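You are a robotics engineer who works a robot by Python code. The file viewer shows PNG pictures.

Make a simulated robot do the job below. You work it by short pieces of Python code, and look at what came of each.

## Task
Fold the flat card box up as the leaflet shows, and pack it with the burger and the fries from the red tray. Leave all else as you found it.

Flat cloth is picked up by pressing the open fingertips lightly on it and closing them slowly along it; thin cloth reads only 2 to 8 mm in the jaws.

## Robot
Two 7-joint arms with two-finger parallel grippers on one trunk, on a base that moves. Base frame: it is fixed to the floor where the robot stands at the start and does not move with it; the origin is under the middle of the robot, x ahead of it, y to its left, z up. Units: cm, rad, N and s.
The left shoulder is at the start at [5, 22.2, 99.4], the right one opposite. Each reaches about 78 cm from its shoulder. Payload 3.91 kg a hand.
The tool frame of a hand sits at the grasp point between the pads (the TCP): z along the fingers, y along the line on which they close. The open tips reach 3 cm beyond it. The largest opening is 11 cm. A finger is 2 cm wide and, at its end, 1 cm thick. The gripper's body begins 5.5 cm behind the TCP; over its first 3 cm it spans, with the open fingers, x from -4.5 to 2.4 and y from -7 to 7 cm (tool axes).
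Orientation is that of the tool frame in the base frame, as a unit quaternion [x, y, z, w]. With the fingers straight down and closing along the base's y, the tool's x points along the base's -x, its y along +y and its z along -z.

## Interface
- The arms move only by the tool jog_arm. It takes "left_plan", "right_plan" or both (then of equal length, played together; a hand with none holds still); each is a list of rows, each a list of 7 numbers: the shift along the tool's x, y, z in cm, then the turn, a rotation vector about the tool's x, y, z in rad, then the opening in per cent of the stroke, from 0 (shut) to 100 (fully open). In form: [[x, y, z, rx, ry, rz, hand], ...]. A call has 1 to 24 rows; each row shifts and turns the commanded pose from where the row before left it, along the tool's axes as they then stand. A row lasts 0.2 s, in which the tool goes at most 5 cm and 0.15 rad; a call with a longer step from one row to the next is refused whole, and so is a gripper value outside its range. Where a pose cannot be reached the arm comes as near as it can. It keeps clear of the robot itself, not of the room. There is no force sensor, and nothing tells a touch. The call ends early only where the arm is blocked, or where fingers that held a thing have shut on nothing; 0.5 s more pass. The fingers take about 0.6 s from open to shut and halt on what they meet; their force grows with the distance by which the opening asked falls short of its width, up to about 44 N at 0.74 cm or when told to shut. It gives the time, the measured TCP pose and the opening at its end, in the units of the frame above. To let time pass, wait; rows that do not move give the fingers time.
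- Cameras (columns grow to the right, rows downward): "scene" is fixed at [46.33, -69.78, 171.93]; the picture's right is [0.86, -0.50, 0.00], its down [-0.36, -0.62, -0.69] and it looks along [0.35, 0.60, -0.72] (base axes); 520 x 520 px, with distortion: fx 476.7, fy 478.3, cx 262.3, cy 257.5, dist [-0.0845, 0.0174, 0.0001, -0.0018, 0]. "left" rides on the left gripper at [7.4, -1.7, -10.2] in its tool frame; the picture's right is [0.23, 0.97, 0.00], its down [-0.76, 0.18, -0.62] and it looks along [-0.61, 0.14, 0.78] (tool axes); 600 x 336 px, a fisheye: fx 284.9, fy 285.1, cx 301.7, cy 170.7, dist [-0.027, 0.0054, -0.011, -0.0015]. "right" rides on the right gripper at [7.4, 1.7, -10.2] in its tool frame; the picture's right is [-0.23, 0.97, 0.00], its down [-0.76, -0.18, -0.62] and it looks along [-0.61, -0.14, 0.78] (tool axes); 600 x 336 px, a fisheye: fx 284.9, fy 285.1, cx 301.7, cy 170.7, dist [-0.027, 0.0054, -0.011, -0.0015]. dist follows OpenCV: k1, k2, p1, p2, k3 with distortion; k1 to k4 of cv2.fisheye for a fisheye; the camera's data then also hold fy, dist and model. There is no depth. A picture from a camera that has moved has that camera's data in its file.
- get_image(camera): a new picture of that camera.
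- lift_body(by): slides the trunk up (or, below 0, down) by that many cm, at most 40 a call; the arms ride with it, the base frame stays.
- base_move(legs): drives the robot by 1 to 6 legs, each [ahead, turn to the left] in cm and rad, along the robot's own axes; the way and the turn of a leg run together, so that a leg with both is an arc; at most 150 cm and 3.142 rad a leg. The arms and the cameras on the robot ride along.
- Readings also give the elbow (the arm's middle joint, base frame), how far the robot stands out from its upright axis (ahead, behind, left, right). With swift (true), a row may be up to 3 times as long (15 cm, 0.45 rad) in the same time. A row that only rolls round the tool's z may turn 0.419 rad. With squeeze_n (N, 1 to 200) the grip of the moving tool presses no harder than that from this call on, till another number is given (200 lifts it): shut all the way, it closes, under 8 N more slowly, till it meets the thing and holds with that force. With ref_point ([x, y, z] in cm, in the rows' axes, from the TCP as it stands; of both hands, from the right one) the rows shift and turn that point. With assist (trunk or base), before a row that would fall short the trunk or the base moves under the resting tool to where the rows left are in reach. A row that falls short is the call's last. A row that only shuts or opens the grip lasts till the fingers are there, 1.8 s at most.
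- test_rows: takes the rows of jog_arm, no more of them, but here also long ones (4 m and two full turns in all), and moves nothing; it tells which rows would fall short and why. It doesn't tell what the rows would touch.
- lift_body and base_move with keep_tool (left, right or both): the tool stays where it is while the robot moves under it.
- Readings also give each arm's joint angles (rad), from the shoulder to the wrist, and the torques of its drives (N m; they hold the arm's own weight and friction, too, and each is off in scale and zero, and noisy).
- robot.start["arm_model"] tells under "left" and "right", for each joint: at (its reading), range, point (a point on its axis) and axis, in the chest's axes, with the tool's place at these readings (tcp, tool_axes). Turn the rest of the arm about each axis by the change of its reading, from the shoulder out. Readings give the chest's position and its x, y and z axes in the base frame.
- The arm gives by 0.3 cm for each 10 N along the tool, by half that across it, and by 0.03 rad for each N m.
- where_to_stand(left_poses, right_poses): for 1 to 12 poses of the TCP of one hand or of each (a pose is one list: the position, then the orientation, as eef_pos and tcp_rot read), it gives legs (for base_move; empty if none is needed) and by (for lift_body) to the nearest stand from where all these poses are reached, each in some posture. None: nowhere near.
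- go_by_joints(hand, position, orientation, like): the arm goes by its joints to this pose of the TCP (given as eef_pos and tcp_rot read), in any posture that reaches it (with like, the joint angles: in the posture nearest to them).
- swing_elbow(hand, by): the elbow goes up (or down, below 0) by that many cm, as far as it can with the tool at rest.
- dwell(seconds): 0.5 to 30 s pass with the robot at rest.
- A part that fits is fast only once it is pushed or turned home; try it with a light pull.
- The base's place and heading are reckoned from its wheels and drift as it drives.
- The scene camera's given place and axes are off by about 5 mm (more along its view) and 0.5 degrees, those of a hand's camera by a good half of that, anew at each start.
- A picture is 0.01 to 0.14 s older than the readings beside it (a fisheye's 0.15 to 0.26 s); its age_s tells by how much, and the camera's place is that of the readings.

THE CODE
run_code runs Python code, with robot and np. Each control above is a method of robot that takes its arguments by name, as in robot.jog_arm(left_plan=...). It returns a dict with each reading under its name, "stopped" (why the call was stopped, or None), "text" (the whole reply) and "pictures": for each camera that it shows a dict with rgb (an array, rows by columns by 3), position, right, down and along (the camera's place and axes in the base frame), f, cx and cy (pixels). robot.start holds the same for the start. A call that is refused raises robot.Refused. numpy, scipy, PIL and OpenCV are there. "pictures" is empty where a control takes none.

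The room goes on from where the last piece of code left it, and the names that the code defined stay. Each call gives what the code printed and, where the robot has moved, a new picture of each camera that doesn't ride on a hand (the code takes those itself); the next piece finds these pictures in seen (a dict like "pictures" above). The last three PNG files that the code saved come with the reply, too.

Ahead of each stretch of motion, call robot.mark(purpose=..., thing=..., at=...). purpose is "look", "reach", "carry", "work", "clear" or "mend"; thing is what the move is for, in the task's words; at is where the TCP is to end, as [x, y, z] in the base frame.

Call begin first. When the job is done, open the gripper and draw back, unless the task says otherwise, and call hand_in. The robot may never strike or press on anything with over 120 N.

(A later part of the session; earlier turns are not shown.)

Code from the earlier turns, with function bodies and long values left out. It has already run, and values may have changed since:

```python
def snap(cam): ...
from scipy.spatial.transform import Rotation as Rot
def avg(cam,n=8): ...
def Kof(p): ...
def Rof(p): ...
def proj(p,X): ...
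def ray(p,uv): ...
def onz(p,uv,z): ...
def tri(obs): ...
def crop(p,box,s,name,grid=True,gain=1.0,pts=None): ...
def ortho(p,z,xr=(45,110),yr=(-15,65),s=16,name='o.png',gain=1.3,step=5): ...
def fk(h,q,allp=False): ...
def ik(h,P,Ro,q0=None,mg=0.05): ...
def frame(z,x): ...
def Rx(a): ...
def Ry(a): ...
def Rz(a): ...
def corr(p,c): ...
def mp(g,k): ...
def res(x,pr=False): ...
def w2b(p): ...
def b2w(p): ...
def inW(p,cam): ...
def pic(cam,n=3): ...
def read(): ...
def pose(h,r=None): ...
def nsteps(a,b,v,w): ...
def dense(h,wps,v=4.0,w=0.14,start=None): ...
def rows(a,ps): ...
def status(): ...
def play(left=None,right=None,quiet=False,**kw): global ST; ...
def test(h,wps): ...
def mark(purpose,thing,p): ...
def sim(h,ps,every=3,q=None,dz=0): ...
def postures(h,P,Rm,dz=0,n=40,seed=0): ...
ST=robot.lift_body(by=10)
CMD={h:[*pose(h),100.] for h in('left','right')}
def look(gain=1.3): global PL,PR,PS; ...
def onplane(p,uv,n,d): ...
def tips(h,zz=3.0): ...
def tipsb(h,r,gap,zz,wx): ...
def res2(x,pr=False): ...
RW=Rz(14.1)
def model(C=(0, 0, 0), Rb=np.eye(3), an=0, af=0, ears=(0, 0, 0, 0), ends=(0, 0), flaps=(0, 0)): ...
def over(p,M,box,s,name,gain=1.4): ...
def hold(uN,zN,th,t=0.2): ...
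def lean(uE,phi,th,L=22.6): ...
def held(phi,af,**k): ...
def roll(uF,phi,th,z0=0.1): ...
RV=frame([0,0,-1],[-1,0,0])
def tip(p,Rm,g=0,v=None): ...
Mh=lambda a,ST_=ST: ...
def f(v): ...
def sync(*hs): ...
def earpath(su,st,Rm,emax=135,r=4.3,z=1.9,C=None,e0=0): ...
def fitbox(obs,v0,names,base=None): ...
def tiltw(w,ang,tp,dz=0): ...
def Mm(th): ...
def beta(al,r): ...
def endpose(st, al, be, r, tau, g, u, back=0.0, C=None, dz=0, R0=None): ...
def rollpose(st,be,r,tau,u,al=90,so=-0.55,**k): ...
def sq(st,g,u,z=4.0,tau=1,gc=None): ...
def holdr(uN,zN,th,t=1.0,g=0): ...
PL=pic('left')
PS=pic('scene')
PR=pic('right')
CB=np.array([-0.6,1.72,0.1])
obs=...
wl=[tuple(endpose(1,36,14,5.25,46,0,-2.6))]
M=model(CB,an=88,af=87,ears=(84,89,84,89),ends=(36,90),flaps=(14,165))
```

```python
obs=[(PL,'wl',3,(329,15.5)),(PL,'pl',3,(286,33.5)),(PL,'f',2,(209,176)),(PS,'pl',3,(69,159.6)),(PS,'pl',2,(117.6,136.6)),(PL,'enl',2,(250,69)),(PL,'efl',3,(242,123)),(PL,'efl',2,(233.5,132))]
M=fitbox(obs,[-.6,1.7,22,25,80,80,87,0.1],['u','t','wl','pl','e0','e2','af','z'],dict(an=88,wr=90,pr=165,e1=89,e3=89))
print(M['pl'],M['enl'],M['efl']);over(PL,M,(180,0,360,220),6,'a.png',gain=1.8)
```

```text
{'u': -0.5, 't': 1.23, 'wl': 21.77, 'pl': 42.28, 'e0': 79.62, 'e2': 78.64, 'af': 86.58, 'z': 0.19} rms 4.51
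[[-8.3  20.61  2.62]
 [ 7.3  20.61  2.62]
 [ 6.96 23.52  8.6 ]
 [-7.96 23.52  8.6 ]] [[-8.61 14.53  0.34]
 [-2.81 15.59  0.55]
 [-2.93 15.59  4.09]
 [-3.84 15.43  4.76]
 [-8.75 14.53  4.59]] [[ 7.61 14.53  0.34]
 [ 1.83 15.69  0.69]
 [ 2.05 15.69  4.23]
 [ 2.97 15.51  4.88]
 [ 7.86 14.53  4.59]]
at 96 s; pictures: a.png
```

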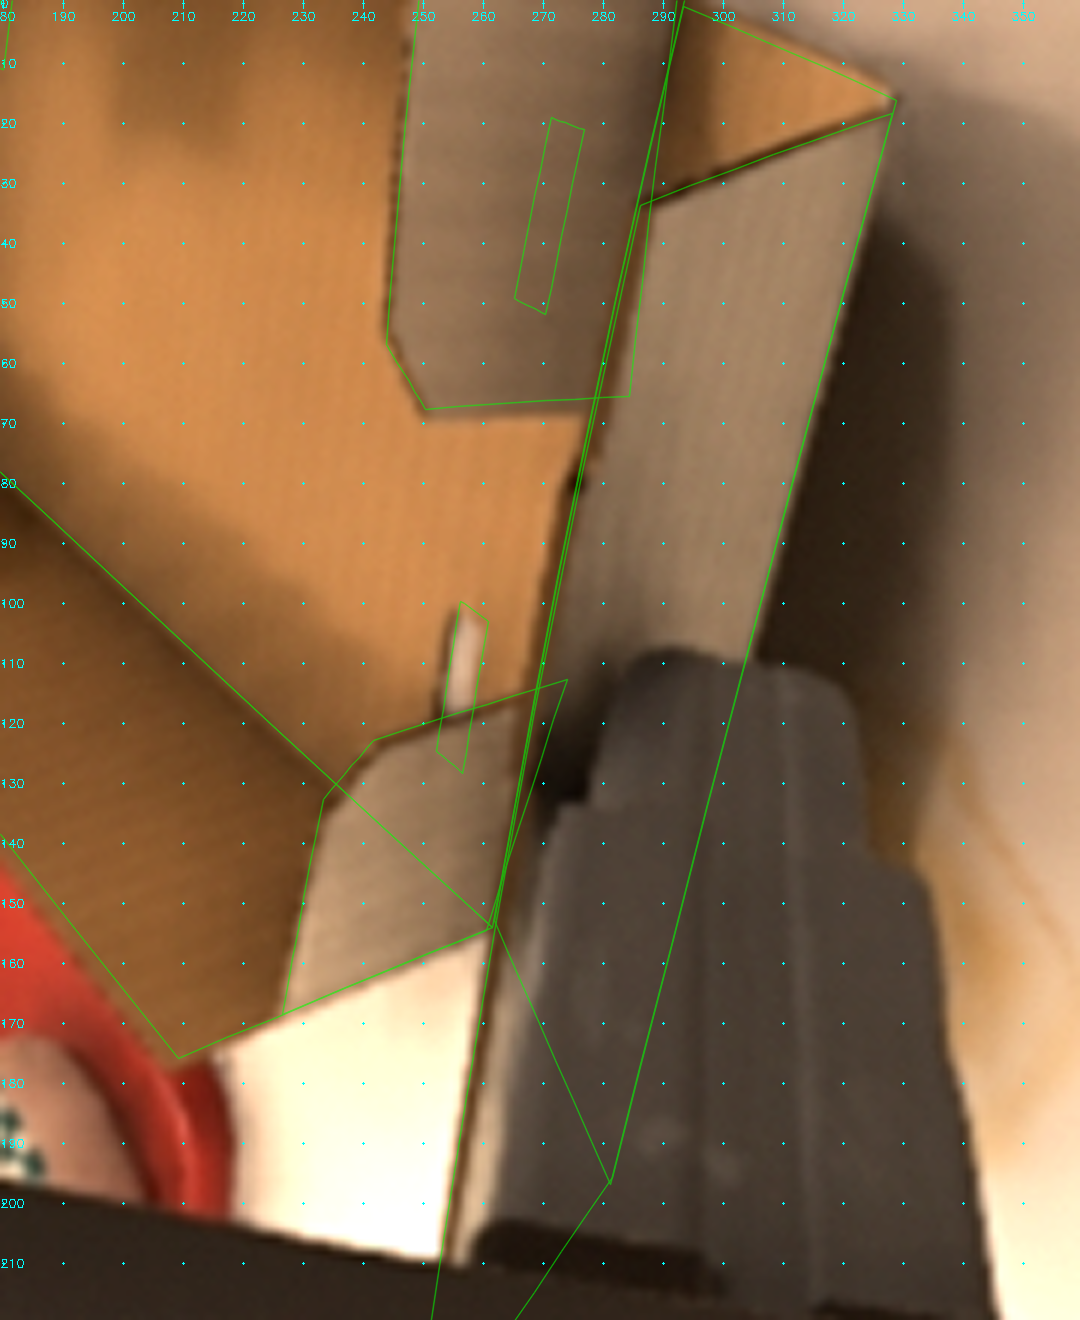

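```python
wl=[tuple(endpose(1,*a,0,-2.5))+(v,) for a,v in (((21,33,4.5,50),1.5),((21,32,3,52),1.5),((21,36,1.6,52),1.5),((26,42,1.6,52),.4),((31,42,1.7,52),.4),((36,42,1.8,52),.4))]
wl.append(wl[-1])
test('left',wl)
mark("mend","flat card box: left end wall",wl[-1][0])
play(left=dense('left',wl))
look(); M=model(CB,an=88,af=87,ears=(84,89,84,89),ends=(36,90),flaps=(42,165)); over(PS,M,(20,80,260,290),5,'c.png');over(PL,M,(50,0,450,260),3,'a.png')
```

```text
every row is in reach
left p [-2.68 23.57  6.46] err [-0.18  0.08 -0.17] rot err [-0.14  0.08  0.19] gap 0.0 
   q [1.401, 1.026, -1.74, 1.353, 2.532, -1.126, -0.077] tq [11.74, -1.01, 7.04, 0.9, 0.73, 0.05, 0.15] elb [-29.11  45.13  27.21]
right p [-8.82  1.11  5.61] err [0.26 0.11 0.21] rot err [ 0.   -0.2  -0.28] gap 0.1 
   q [1.047, 0.387, -1.199, 1.785, -1.936, 1.395, -0.298] tq [10.13, -2.62, 5.05, 3.35, 0.45, -0.75, -0.08] elb [-19.64 -33.15  16.96]
chest [-50.09  -2.    30.48] t 98.4
at 98 s; pictures: scene, b.png, c.png, a.png
```

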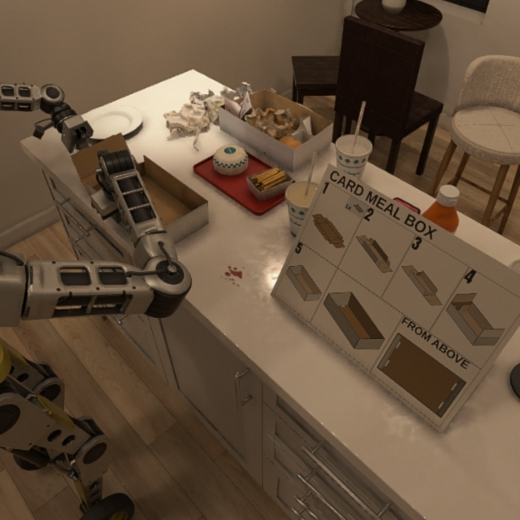

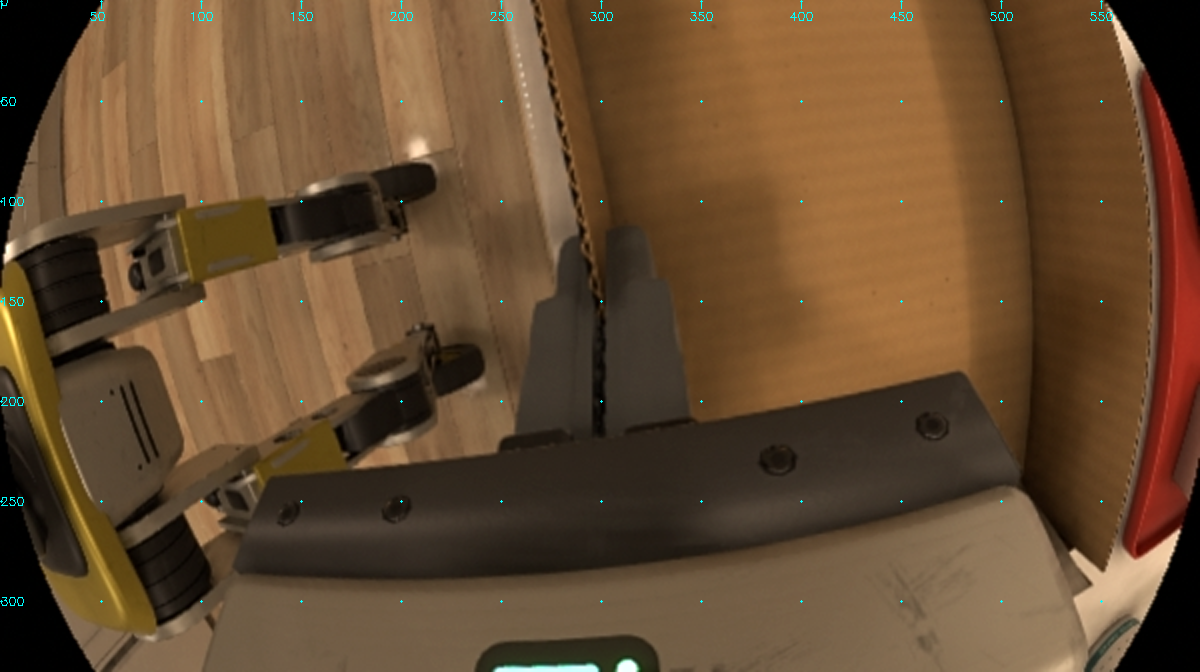

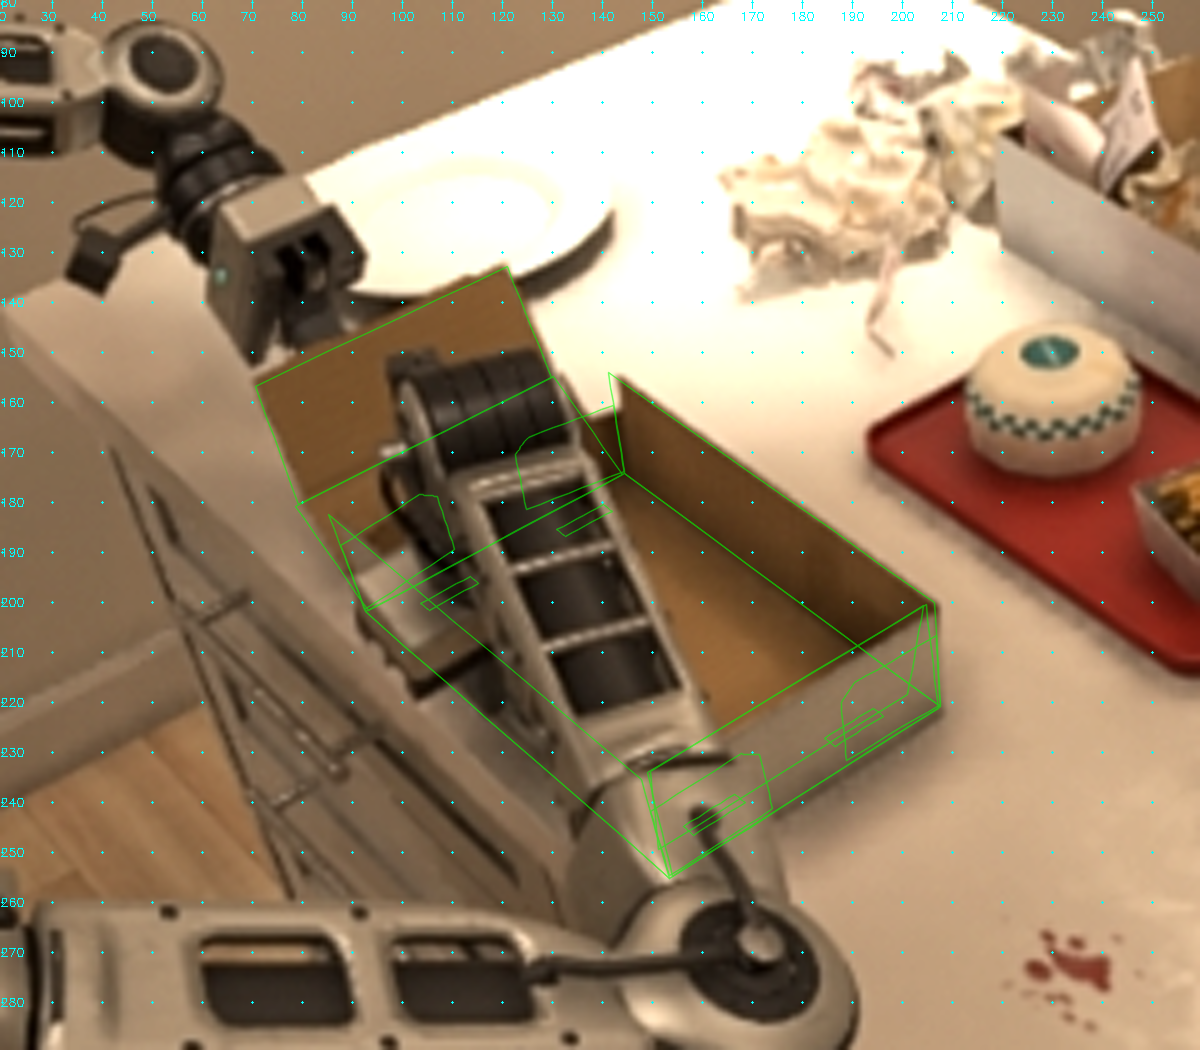

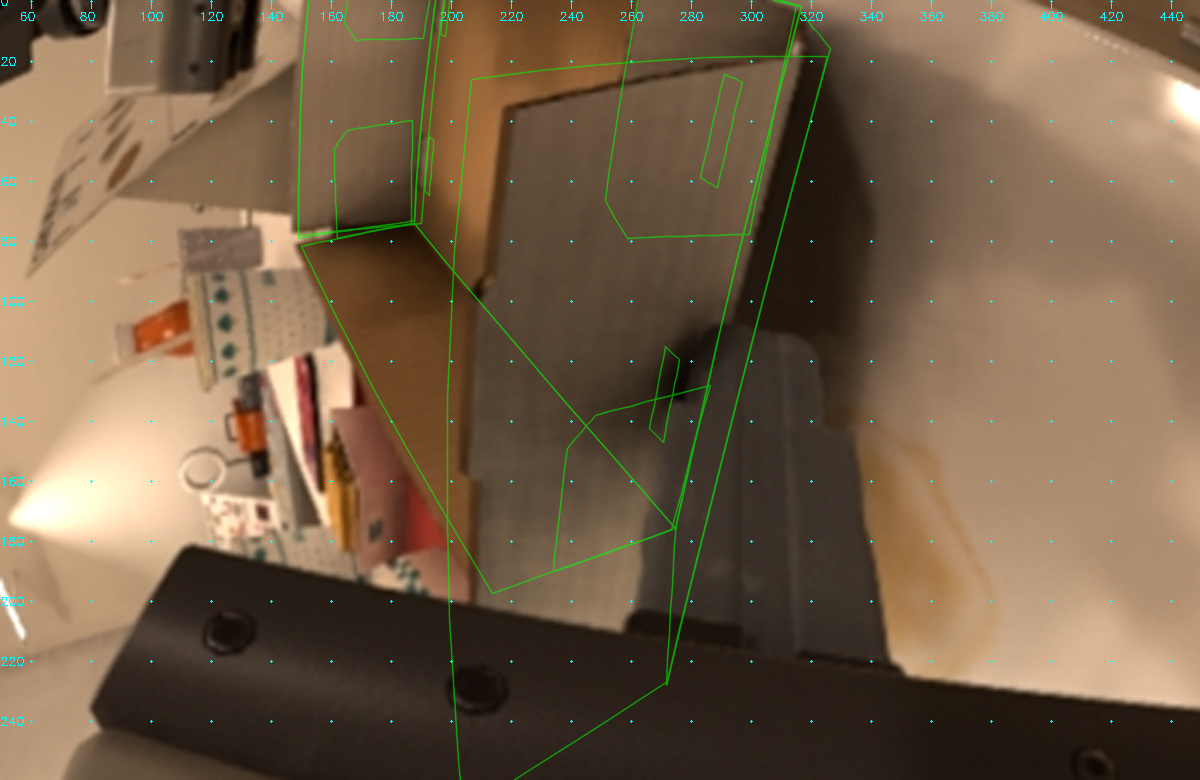

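```python
wl=[endpose(1,52,27,2.4,49,0,-2.4),endpose(1,64,26,3.1,46,0,-2.3),endpose(1,76,26,3.8,43,0.4,-2.2),endpose(1,87,27,4.3,40,1.7,-2.1)]
for be,r,tau,u in ((38,4.4,37,-2.0),(54,4.4,33,-1.9),(70,4.3,29,-1.8),(87,4.3,25,-1.7),(103,4.4,20,-1.6),(118,4.6,14,-1.5)): wl.append(rollpose(1,be,r,tau,u,so=-0.5))
wl=[tuple(p) for p in wl]
test('left',wl)
mark("work","flat card box: left end flap",wl[-1][0])
play(left=dense('left',wl,v=1.5))
look(); M=model(CB,an=88,af=87,ears=(89,89,89,89),ends=(90,90),flaps=(118,165)); over(PS,M,(20,80,260,290),5,'c.png');over(PL,M,(0,0,450,260),3,'a.png')
```

```text
every row is in reach
left p [-1.75 13.93  6.45] err [-0.25 -0.03 -0.21] rot err [-0.36 -0.06  0.14] gap 4.47 
   q [1.791, 0.646, -2.072, 1.576, 1.95, -1.028, 0.747] tq [12.28, -0.77, 6.83, -0.38, 0.22, 0.36, -0.01] elb [-21.57  37.29  35.02]
right p [-8.85  1.15  5.62] err [0.24 0.15 0.22] rot err [0.13 0.1  0.21] gap 0.1 
   q [1.051, 0.386, -1.197, 1.784, -1.929, 1.398, -0.304] tq [10.05, -1.46, 5.51, 3.03, 0.19, -0.69, 0.0] elb [-19.63 -33.17  16.94]
chest [-49.99  -2.02  30.22] t 102.1
at 102 s; pictures: scene, b.png, c.png, a.png
```

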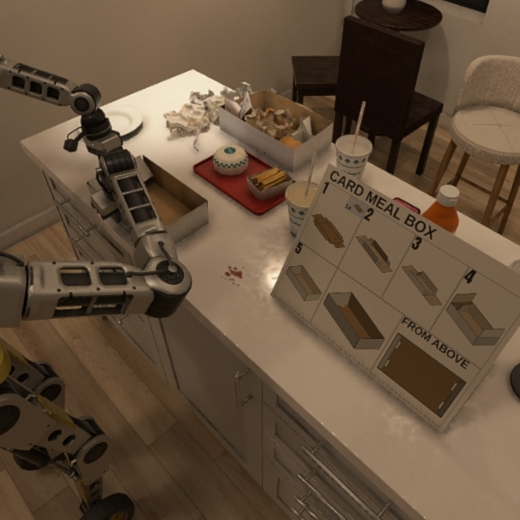

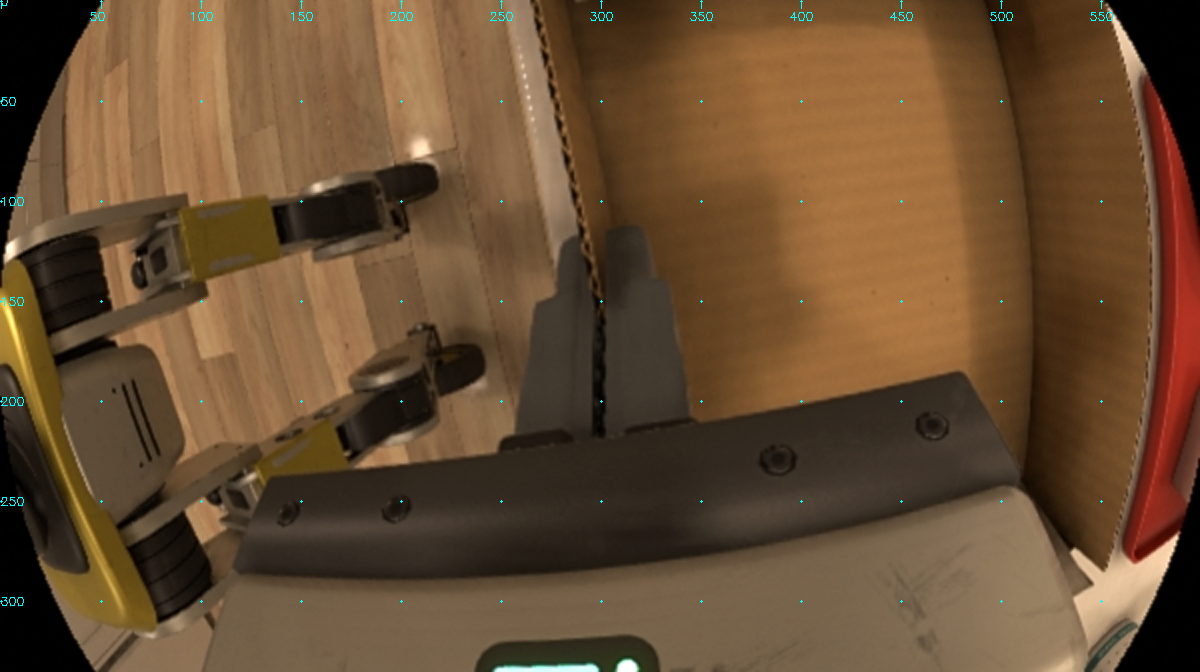

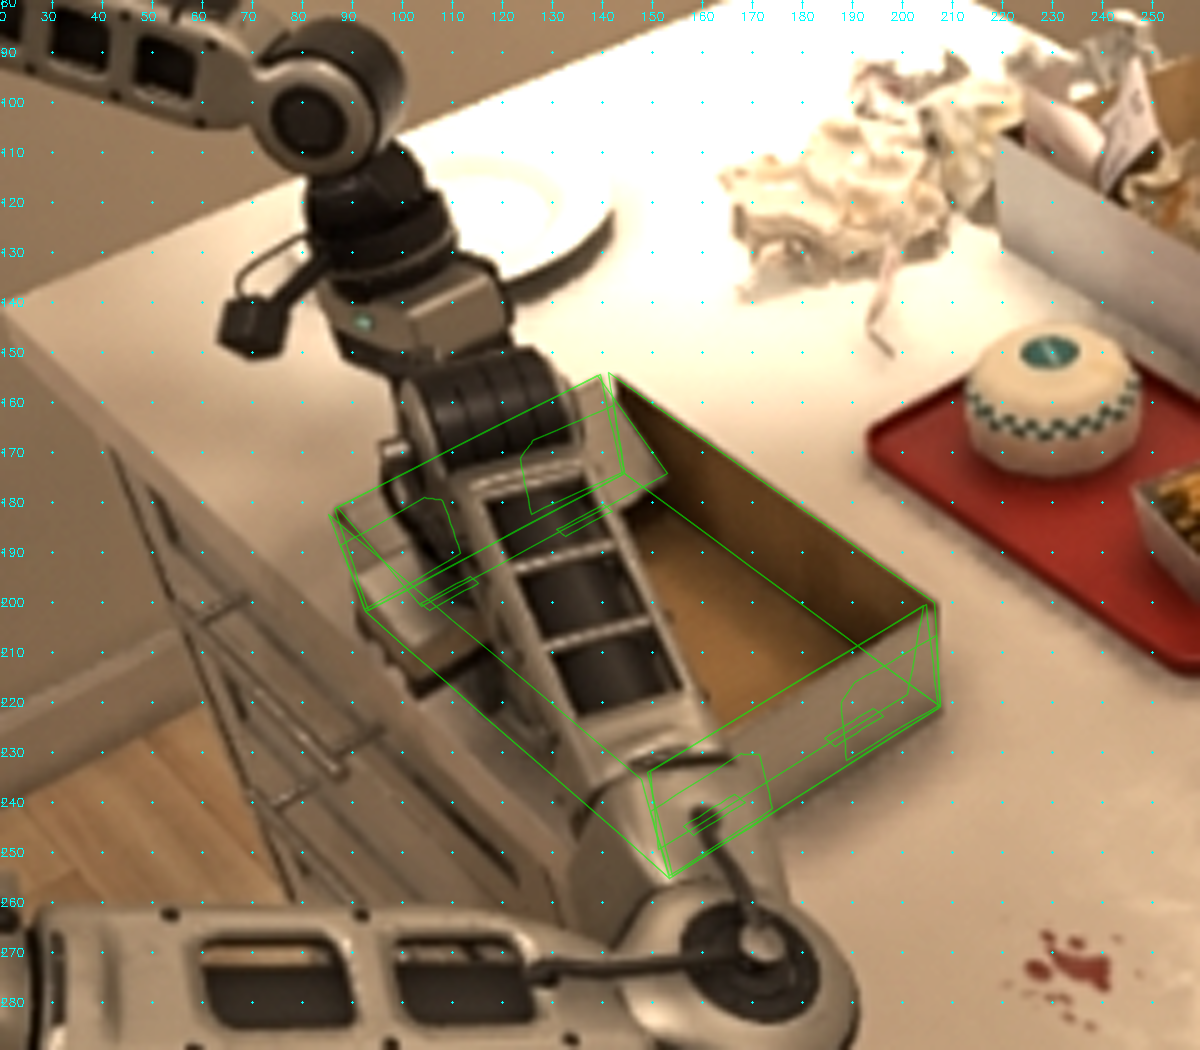

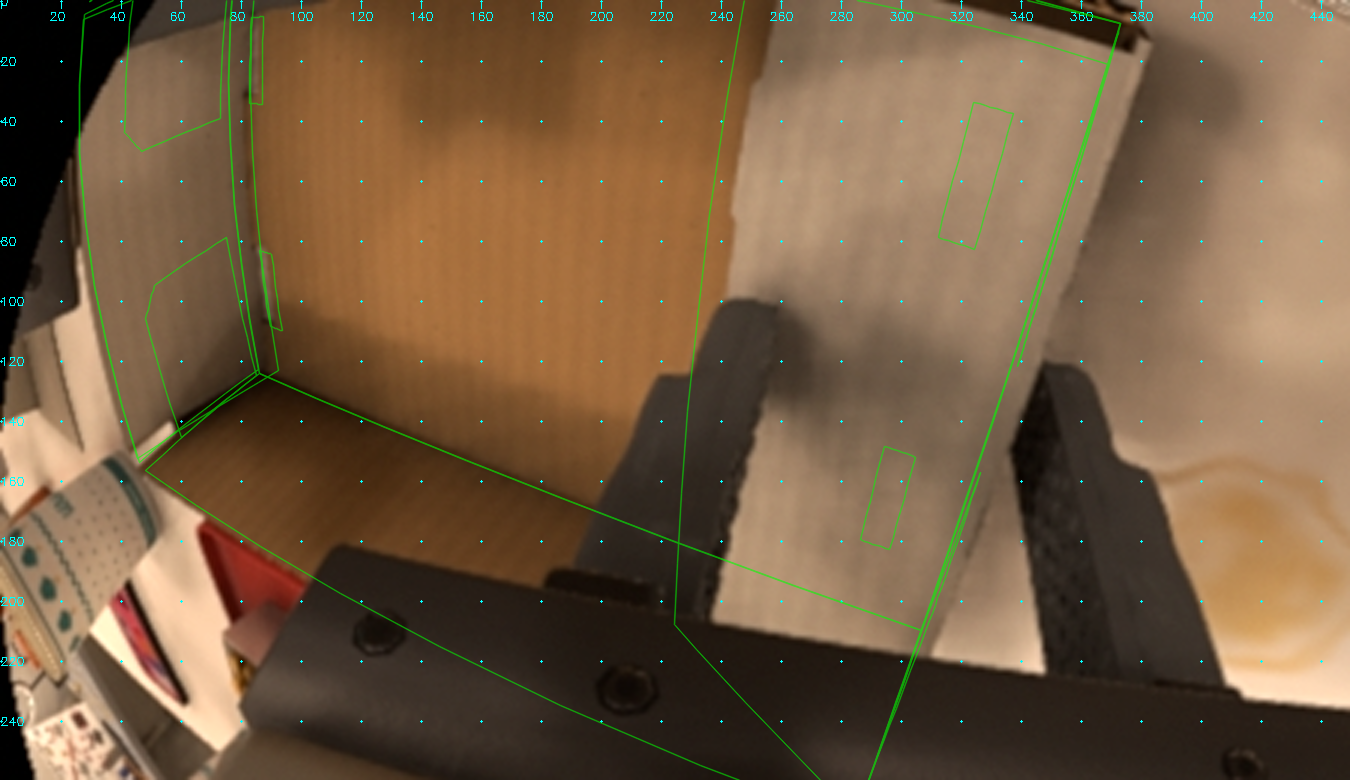

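```python
CB=np.array([-0.55,1.72,0.1])
wl=[tuple(rollpose(1,be,r,tau,u,so=-0.35)) for be,r,tau,u in ((132,4.8,8,-1.3),(145,5.2,3,-1.2))]
wl+=[sq(1,2.9,-1.1,z=4.3),sq(1,2.4,-1.1,z=4.3),sq(1,2.0,-1.1,z=4.3),sq(1,1.6,-1.1,z=4.3),sq(1,1.2,-1.1,z=4.3,gc=1.55),sq(1,1.2,-1.1,z=4.3,gc=1.55)]
mark("work","flat card box: left end flap",wl[-1][0])
play(left=dense('left',wl,v=1.2),squeeze_n=18)
look(); M=model(CB,an=88,af=87,ears=(89,89,89,89),ends=(90,90),flaps=(165,165)); over(PS,M,(20,80,260,290),5,'c.png');crop(PL,(0,0,450,260),3,'a.png',gain=1.8)
```

```text
left p [-1.21 14.41  4.07] err [-0.11  0.04 -0.23] rot err [-0.01  0.24  0.15] gap 1.6 
   q [1.792, 0.503, -2.154, 1.517, 1.829, -1.107, 0.873] tq [13.36, -2.35, 6.83, 0.17, 0.28, 0.44, 0.08] elb [-19.24  33.68  35.28]
right p [-8.82  1.07  5.59] err [0.26 0.07 0.19] rot err [ 0.1  -0.01 -0.07] gap 0.1 
   q [1.051, 0.387, -1.197, 1.784, -1.929, 1.4, -0.302] tq [10.48, -2.15, 5.46, 4.04, 0.15, -1.14, -0.02] elb [-19.63 -33.17  16.94]
chest [-49.98  -2.03  30.23] t 104.4
at 104 s; pictures: scene, b.png, c.png, a.png
```

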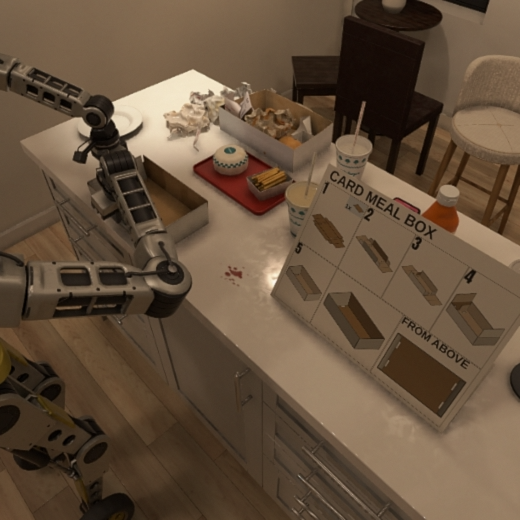

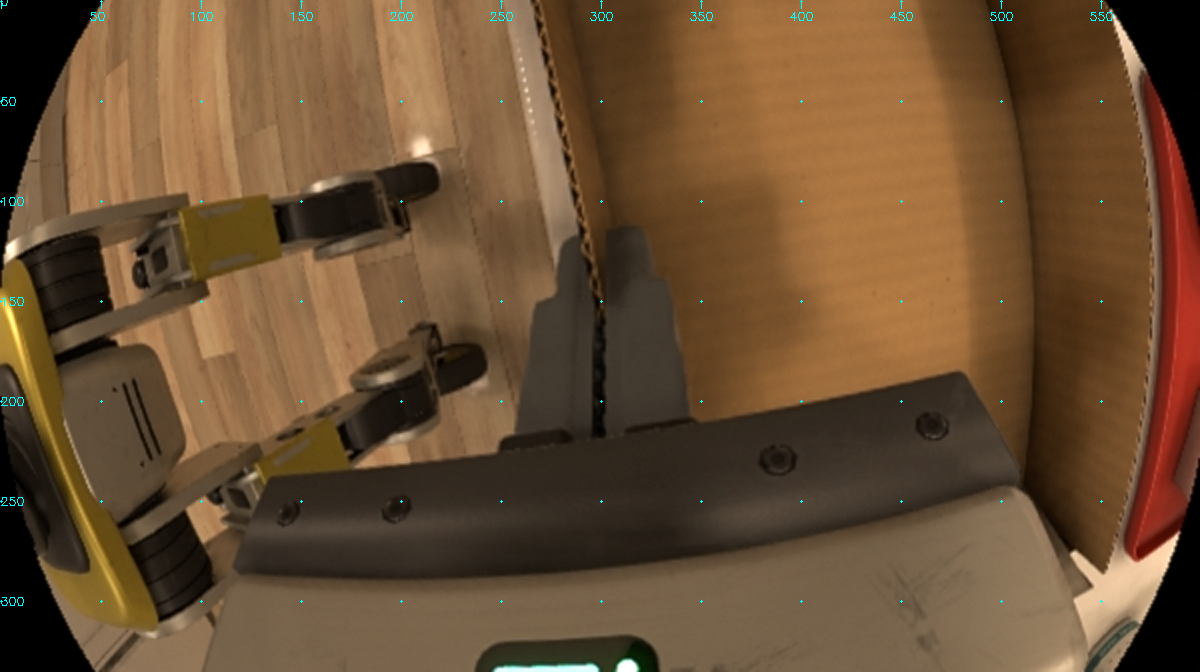

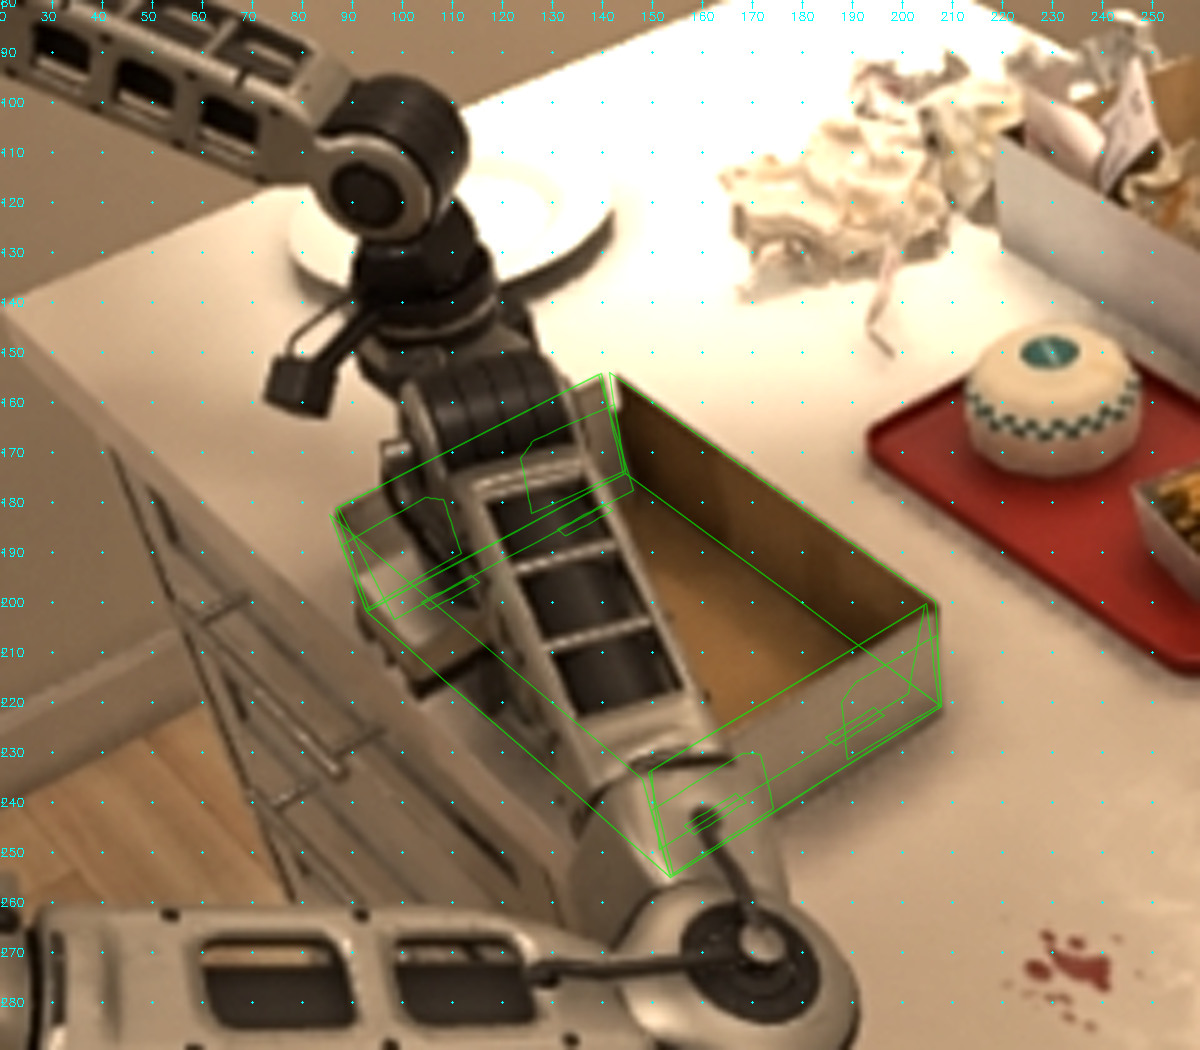

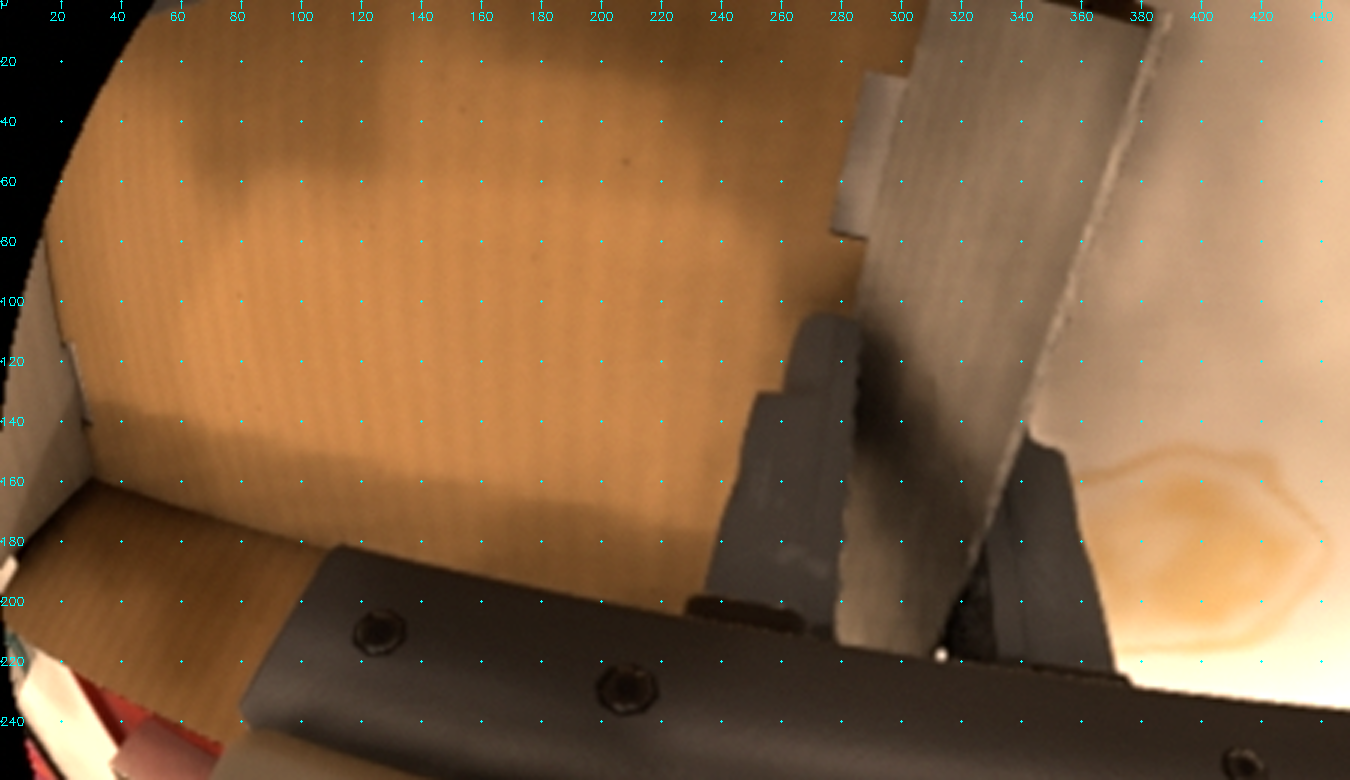

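```python
RG=Ry(-20)@RV
pL,RL_,_=CMD['left']; pR,RR_,_=CMD['right']
wl=[(pL+[0,-0.25,0],RL_,28),(pL+[0,-0.3,1],RL_,33),(pL+[0,-0.3,6.8],RL_,36,3),([1,8,16],RG,100,2)]
wr=[(pR,RR_,25),(pR+[0,-0.3,0.7],RR_,30),(pR+[0,-2.6,6],RR_,32,3),([1,-14,16],RG,100)]
test('left',wl);test('right',wr)
mark("clear","flat card box",[1,8,16])
pr=dense('right',wr); pl=dense('left',wl[:3]); pl+=dense('left',[wl[3][:3]+(0.75,)],start=pl[-1])
print(len(pl),len(pr))
play(left=pl,right=pr+[pr[-1]],squeeze_n=200)
look(); M=model(CB,an=88,af=87,ears=(89,89,89,89),ends=(90,90),flaps=(165,165)); crop(PS,(60,110,320,290),5,'c.png',gain=1.4)
PL3,PR3=PL,PR
```

```text
every row is in reach
every row is in reach
15 17
left p [ 0.85  7.83 15.81] err [-0.15 -0.17 -0.19] rot err [0.04 0.03 0.26] gap 11.01 
   q [2.065, 0.403, -2.112, 1.693, 1.66, -1.072, 1.215] tq [12.48, -0.51, 6.17, -1.8, -0.42, 0.14, 0.04] elb [-20.6   30.91  43.02]
right p [  1.32 -13.88  16.09] err [0.32 0.12 0.09] rot err [-0.05  0.04  0.13] gap 11.0 
   q [1.475, 0.6, -1.33, 1.738, -1.936, 1.618, -2.037] tq [11.39, -0.25, 5.53, 1.37, -0.32, -0.22, 0.14] elb [-18.66 -38.66  28.3 ]
chest [-50.1   -2.06  30.49] t 109.2
at 109 s; pictures: scene, a.png, b.png, c.png
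```

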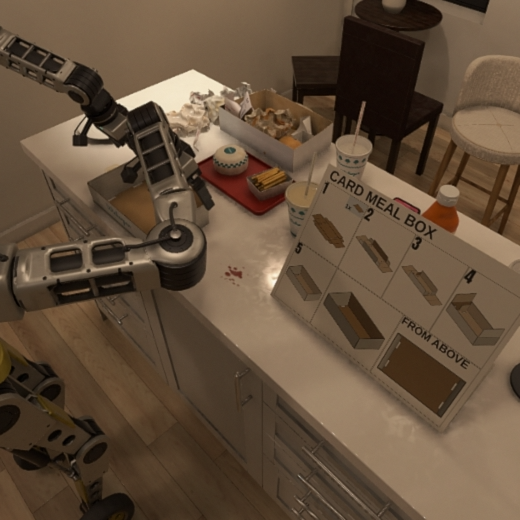

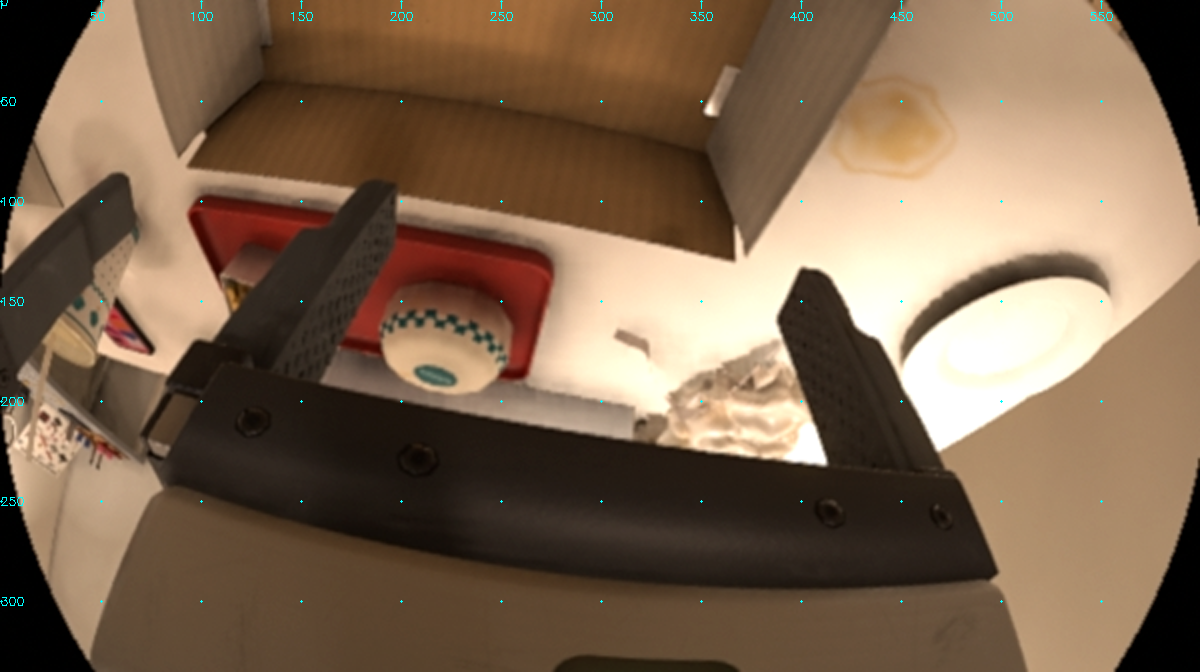

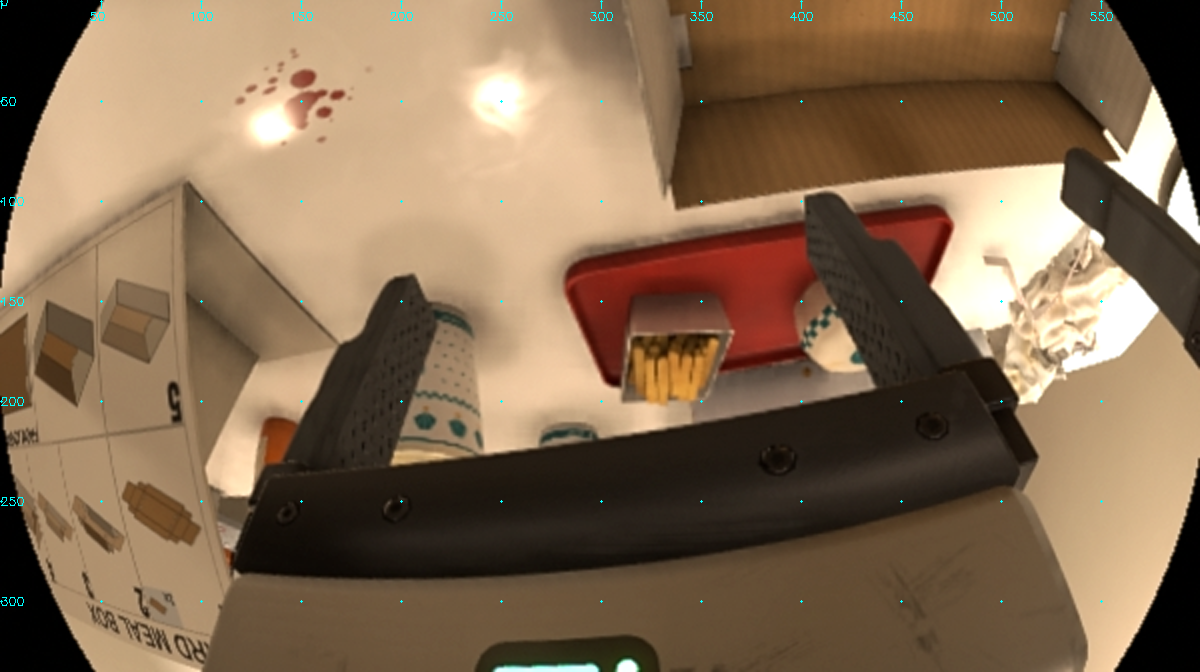

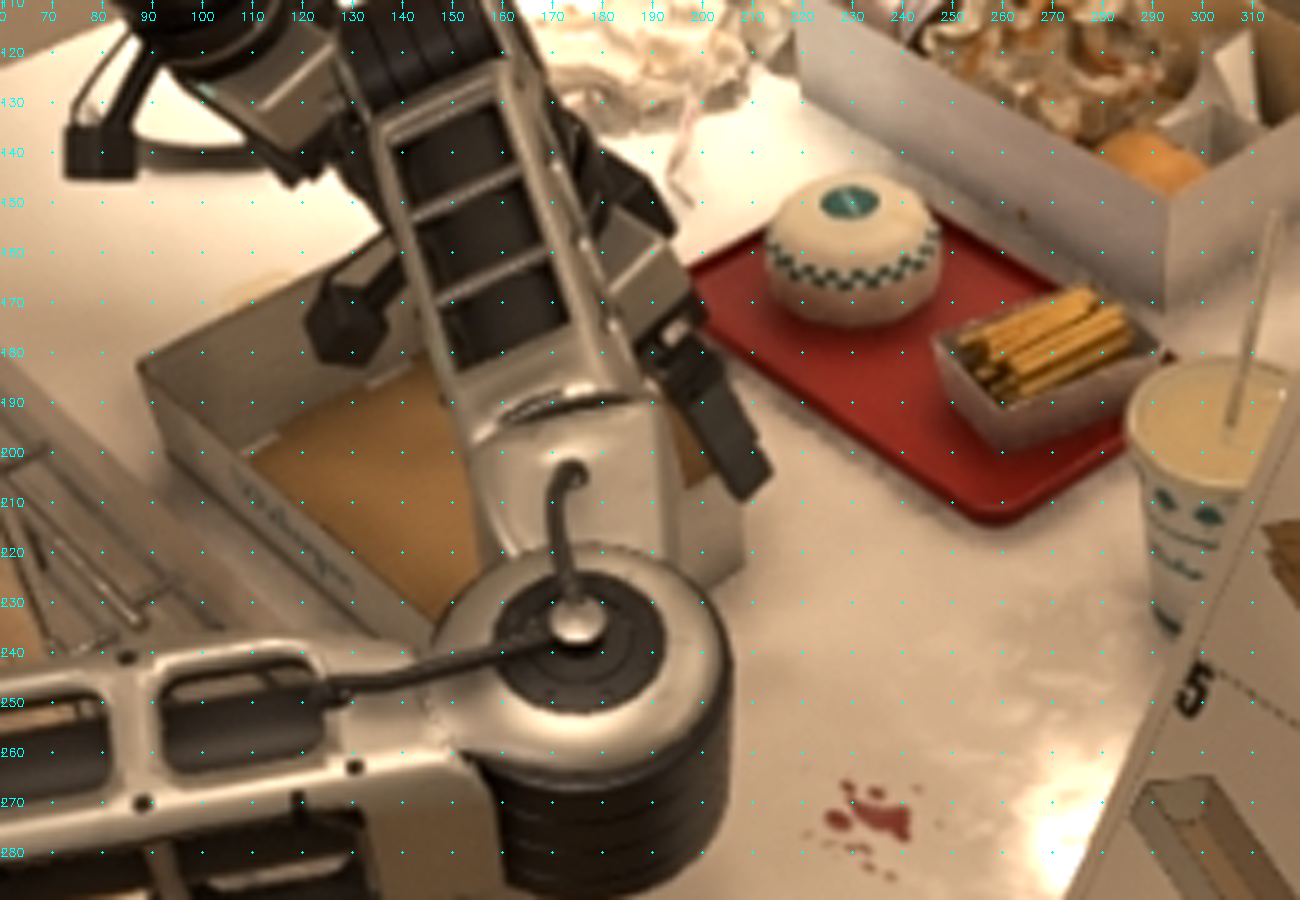

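```python
M=fitbox([(PL,'f',2,(367.5,130)),(PL,'f',3,(93,83)),(PL,'slf',None,(361,45)),(PR,'f',3,(338,105)),(PR,'srf',None,(340.5,20.5)),(PL,'wl',2,(372,127.5)),(PL,'wr',2,(89.5,78))],[-.5,1.7,0,87,90,90],['u','t','yaw','af','wl','wr'],dict(an=88,pl=165,pr=165,e0=89,e1=89,e2=89,e3=89))
print('burger top',tri([(PS,(229.4,150)),(PL,(216.8,187))]))
for n,a,b_ in (('nl',(246,177.3),(366,165.5)),('nr',(259.7,191.8),(313.5,166.8)),('fr',(291.5,178),(310.5,200))):
    print(n,tri([(PS,a),(PR,b_)]))
crop(PR,(280,120,400,220),9,'b.png',gain=1.5);crop(PL,(170,120,280,210),9,'a.png',gain=1.5)
def bp(p,Rm): return [float(v) for v in np.r_[w2b(p),Rot.from_matrix(RW@Rm).as_quat()]]
print(robot.where_to_stand(left_poses=[bp([25,0,4],Rz(-12)@RG),bp([25,0,13],Rz(-12)@RG),bp([-1,6.5,4],RG)],right_poses=[bp([26,-12,4],Rz(-15)@RG),bp([26,-12,13],Rz(-15)@RG),bp([-1,-4.5,4],RG)])['text'])
```

```text
{'u': -0.78, 't': 1.69, 'yaw': -0.52, 'af': 85.01, 'wl': 88.41, 'wr': 88.27} rms 0.46
burger top (array([26.15,  0.65,  5.68]), [array([-0. , -0.1]), array([-0. , -0.2])])
nl (array([22.87, -9.18,  3.69]), [array([-0. , -0.2]), array([-0.2, -0.4])])
nr (array([ 21.11, -15.94,   3.68]), [array([-0. ,  0.2]), array([0.2, 0.3])])
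fr (array([ 30.44, -18.04,   3.84]), [array([-0. ,  0.8]), array([0.7, 1. ])])
legs: None
by: None
at 109 s; pictures: scene, b.png, a.png
```

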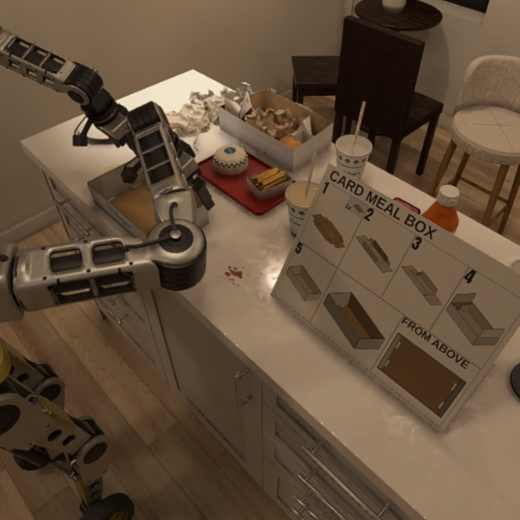

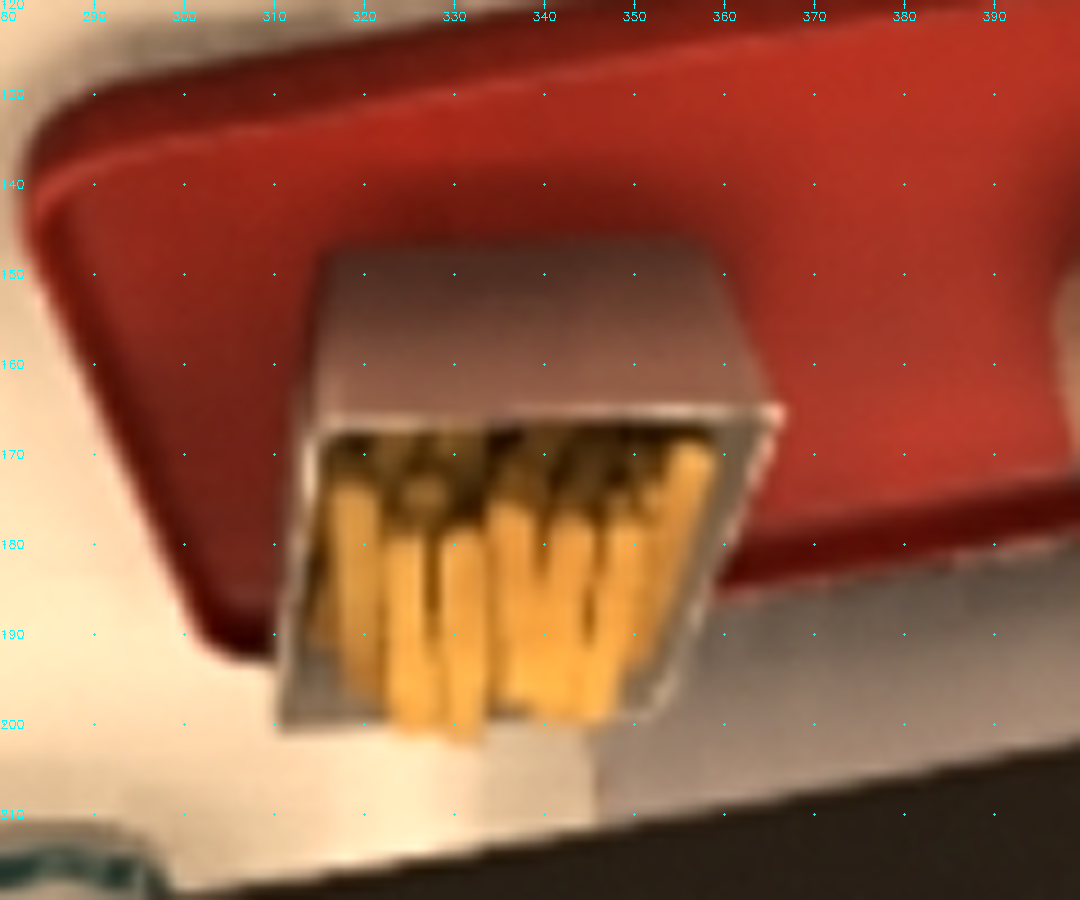

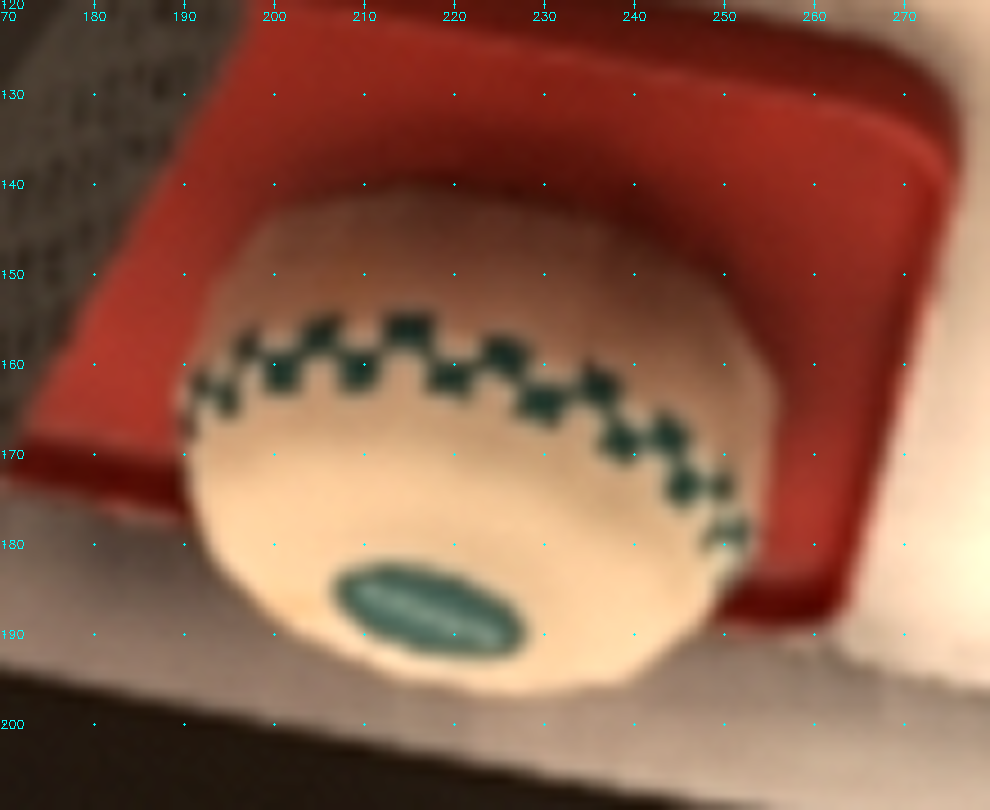

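```python
for pit in (20,30):
    Rg=Ry(-pit)@RV
    print(pit,robot.where_to_stand(left_poses=[bp([26,0.6,4],Rz(-15)@Rg),bp([24,0.6,13],Rz(-15)@Rg),bp([-1,6.5,4],Rg)])['text'].replace('\n',' '))
    print(pit,robot.where_to_stand(right_poses=[bp([26,-13.5,4],Rz(-14)@Rg),bp([24,-13,13],Rz(-14)@Rg),bp([-1,-4.5,4],Rg)])['text'].replace('\n',' '))
    for adv in (10,13):
        d=np.array([adv,adv*0.02,0]); print(' adv',adv)
        test('left',[([25.7,0.6,4]-d,Rz(-15)@Rg),([24,0.6,13]-d,Rz(-15)@Rg),([-1,6.5,13]-d,Rg),([-1,6.5,4]-d,Rg)])
        test('right',[([26,-13.5,4]-d,Rz(-14)@Rg),([24,-13,13]-d,Rz(-14)@Rg),([-1,-4.5,13]-d,Rg),([-1,-4.5,4]-d,Rg)])
print(ST['text'])
```

```text
20 legs: [[0.0, -1.107], [16.77, 0.0], [0.0, 0.583]] by: 0.0
20 legs: [[7.5, 0.0], [0.0, 0.524]] by: 0.0
 adv 10
every row is in reach
every row is in reach
 adv 13
every row is in reach
every row is in reach
30 legs: [[0.0, -1.107], [16.77, 0.0], [0.0, 0.845]] by: 0.0
30 legs: [[7.5, 0.0], [0.0, 0.524]] by: 0.0
 adv 10
every row is in reach
every row is in reach
 adv 13
every row is in reach
every row is in reach
time_s: 109.2
left_eef_pos: [67.65, 28.18, 107.81]
left_tcp_rot: [-0.123, 0.977, 0.022, 0.172]
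left_finger_gap: 11.01
left_joint angles: [2.065, 0.403, -2.112, 1.693, 1.66, -1.072, 1.215]
left_joint torques: [12.48, -0.51, 6.17, -1.8, -0.42, 0.14, 0.04]
left_elbow: [41.22, 45.34, 135.02]
right_eef_pos: [73.39, 7.24, 108.09]
right_tcp_rot: [-0.122, 0.977, 0.021, 0.172]
right_finger_gap: 11.0
right_joint angles: [1.475, 0.6, -1.33, 1.738, -1.936, 1.618, -2.037]
right_joint torques: [11.39, -0.25, 5.53, 1.37, -0.32, -0.22, 0.14]
right_elbow: [60.05, -21.66, 120.3]
left joints allow a turn about the tool's z of: [4.189, -1.745]
right joints allow a turn about the tool's z of: [5.236, -0.873]
trunk travel left (down, up): [-46.6, 1.7]
robot x, y, heading: [21.12, 5.87, 0.262]
stands out: [53.3, 29.3, 39.2, 44.0]
chest position: [20.64, 6.18, 122.49]
chest axes: [[0.9646, 0.2639, 0.0], [-0.2639, 0.9646, 0.0], [0.0, 0.0, 1.0]]
at 109 s; pictures: scene
```

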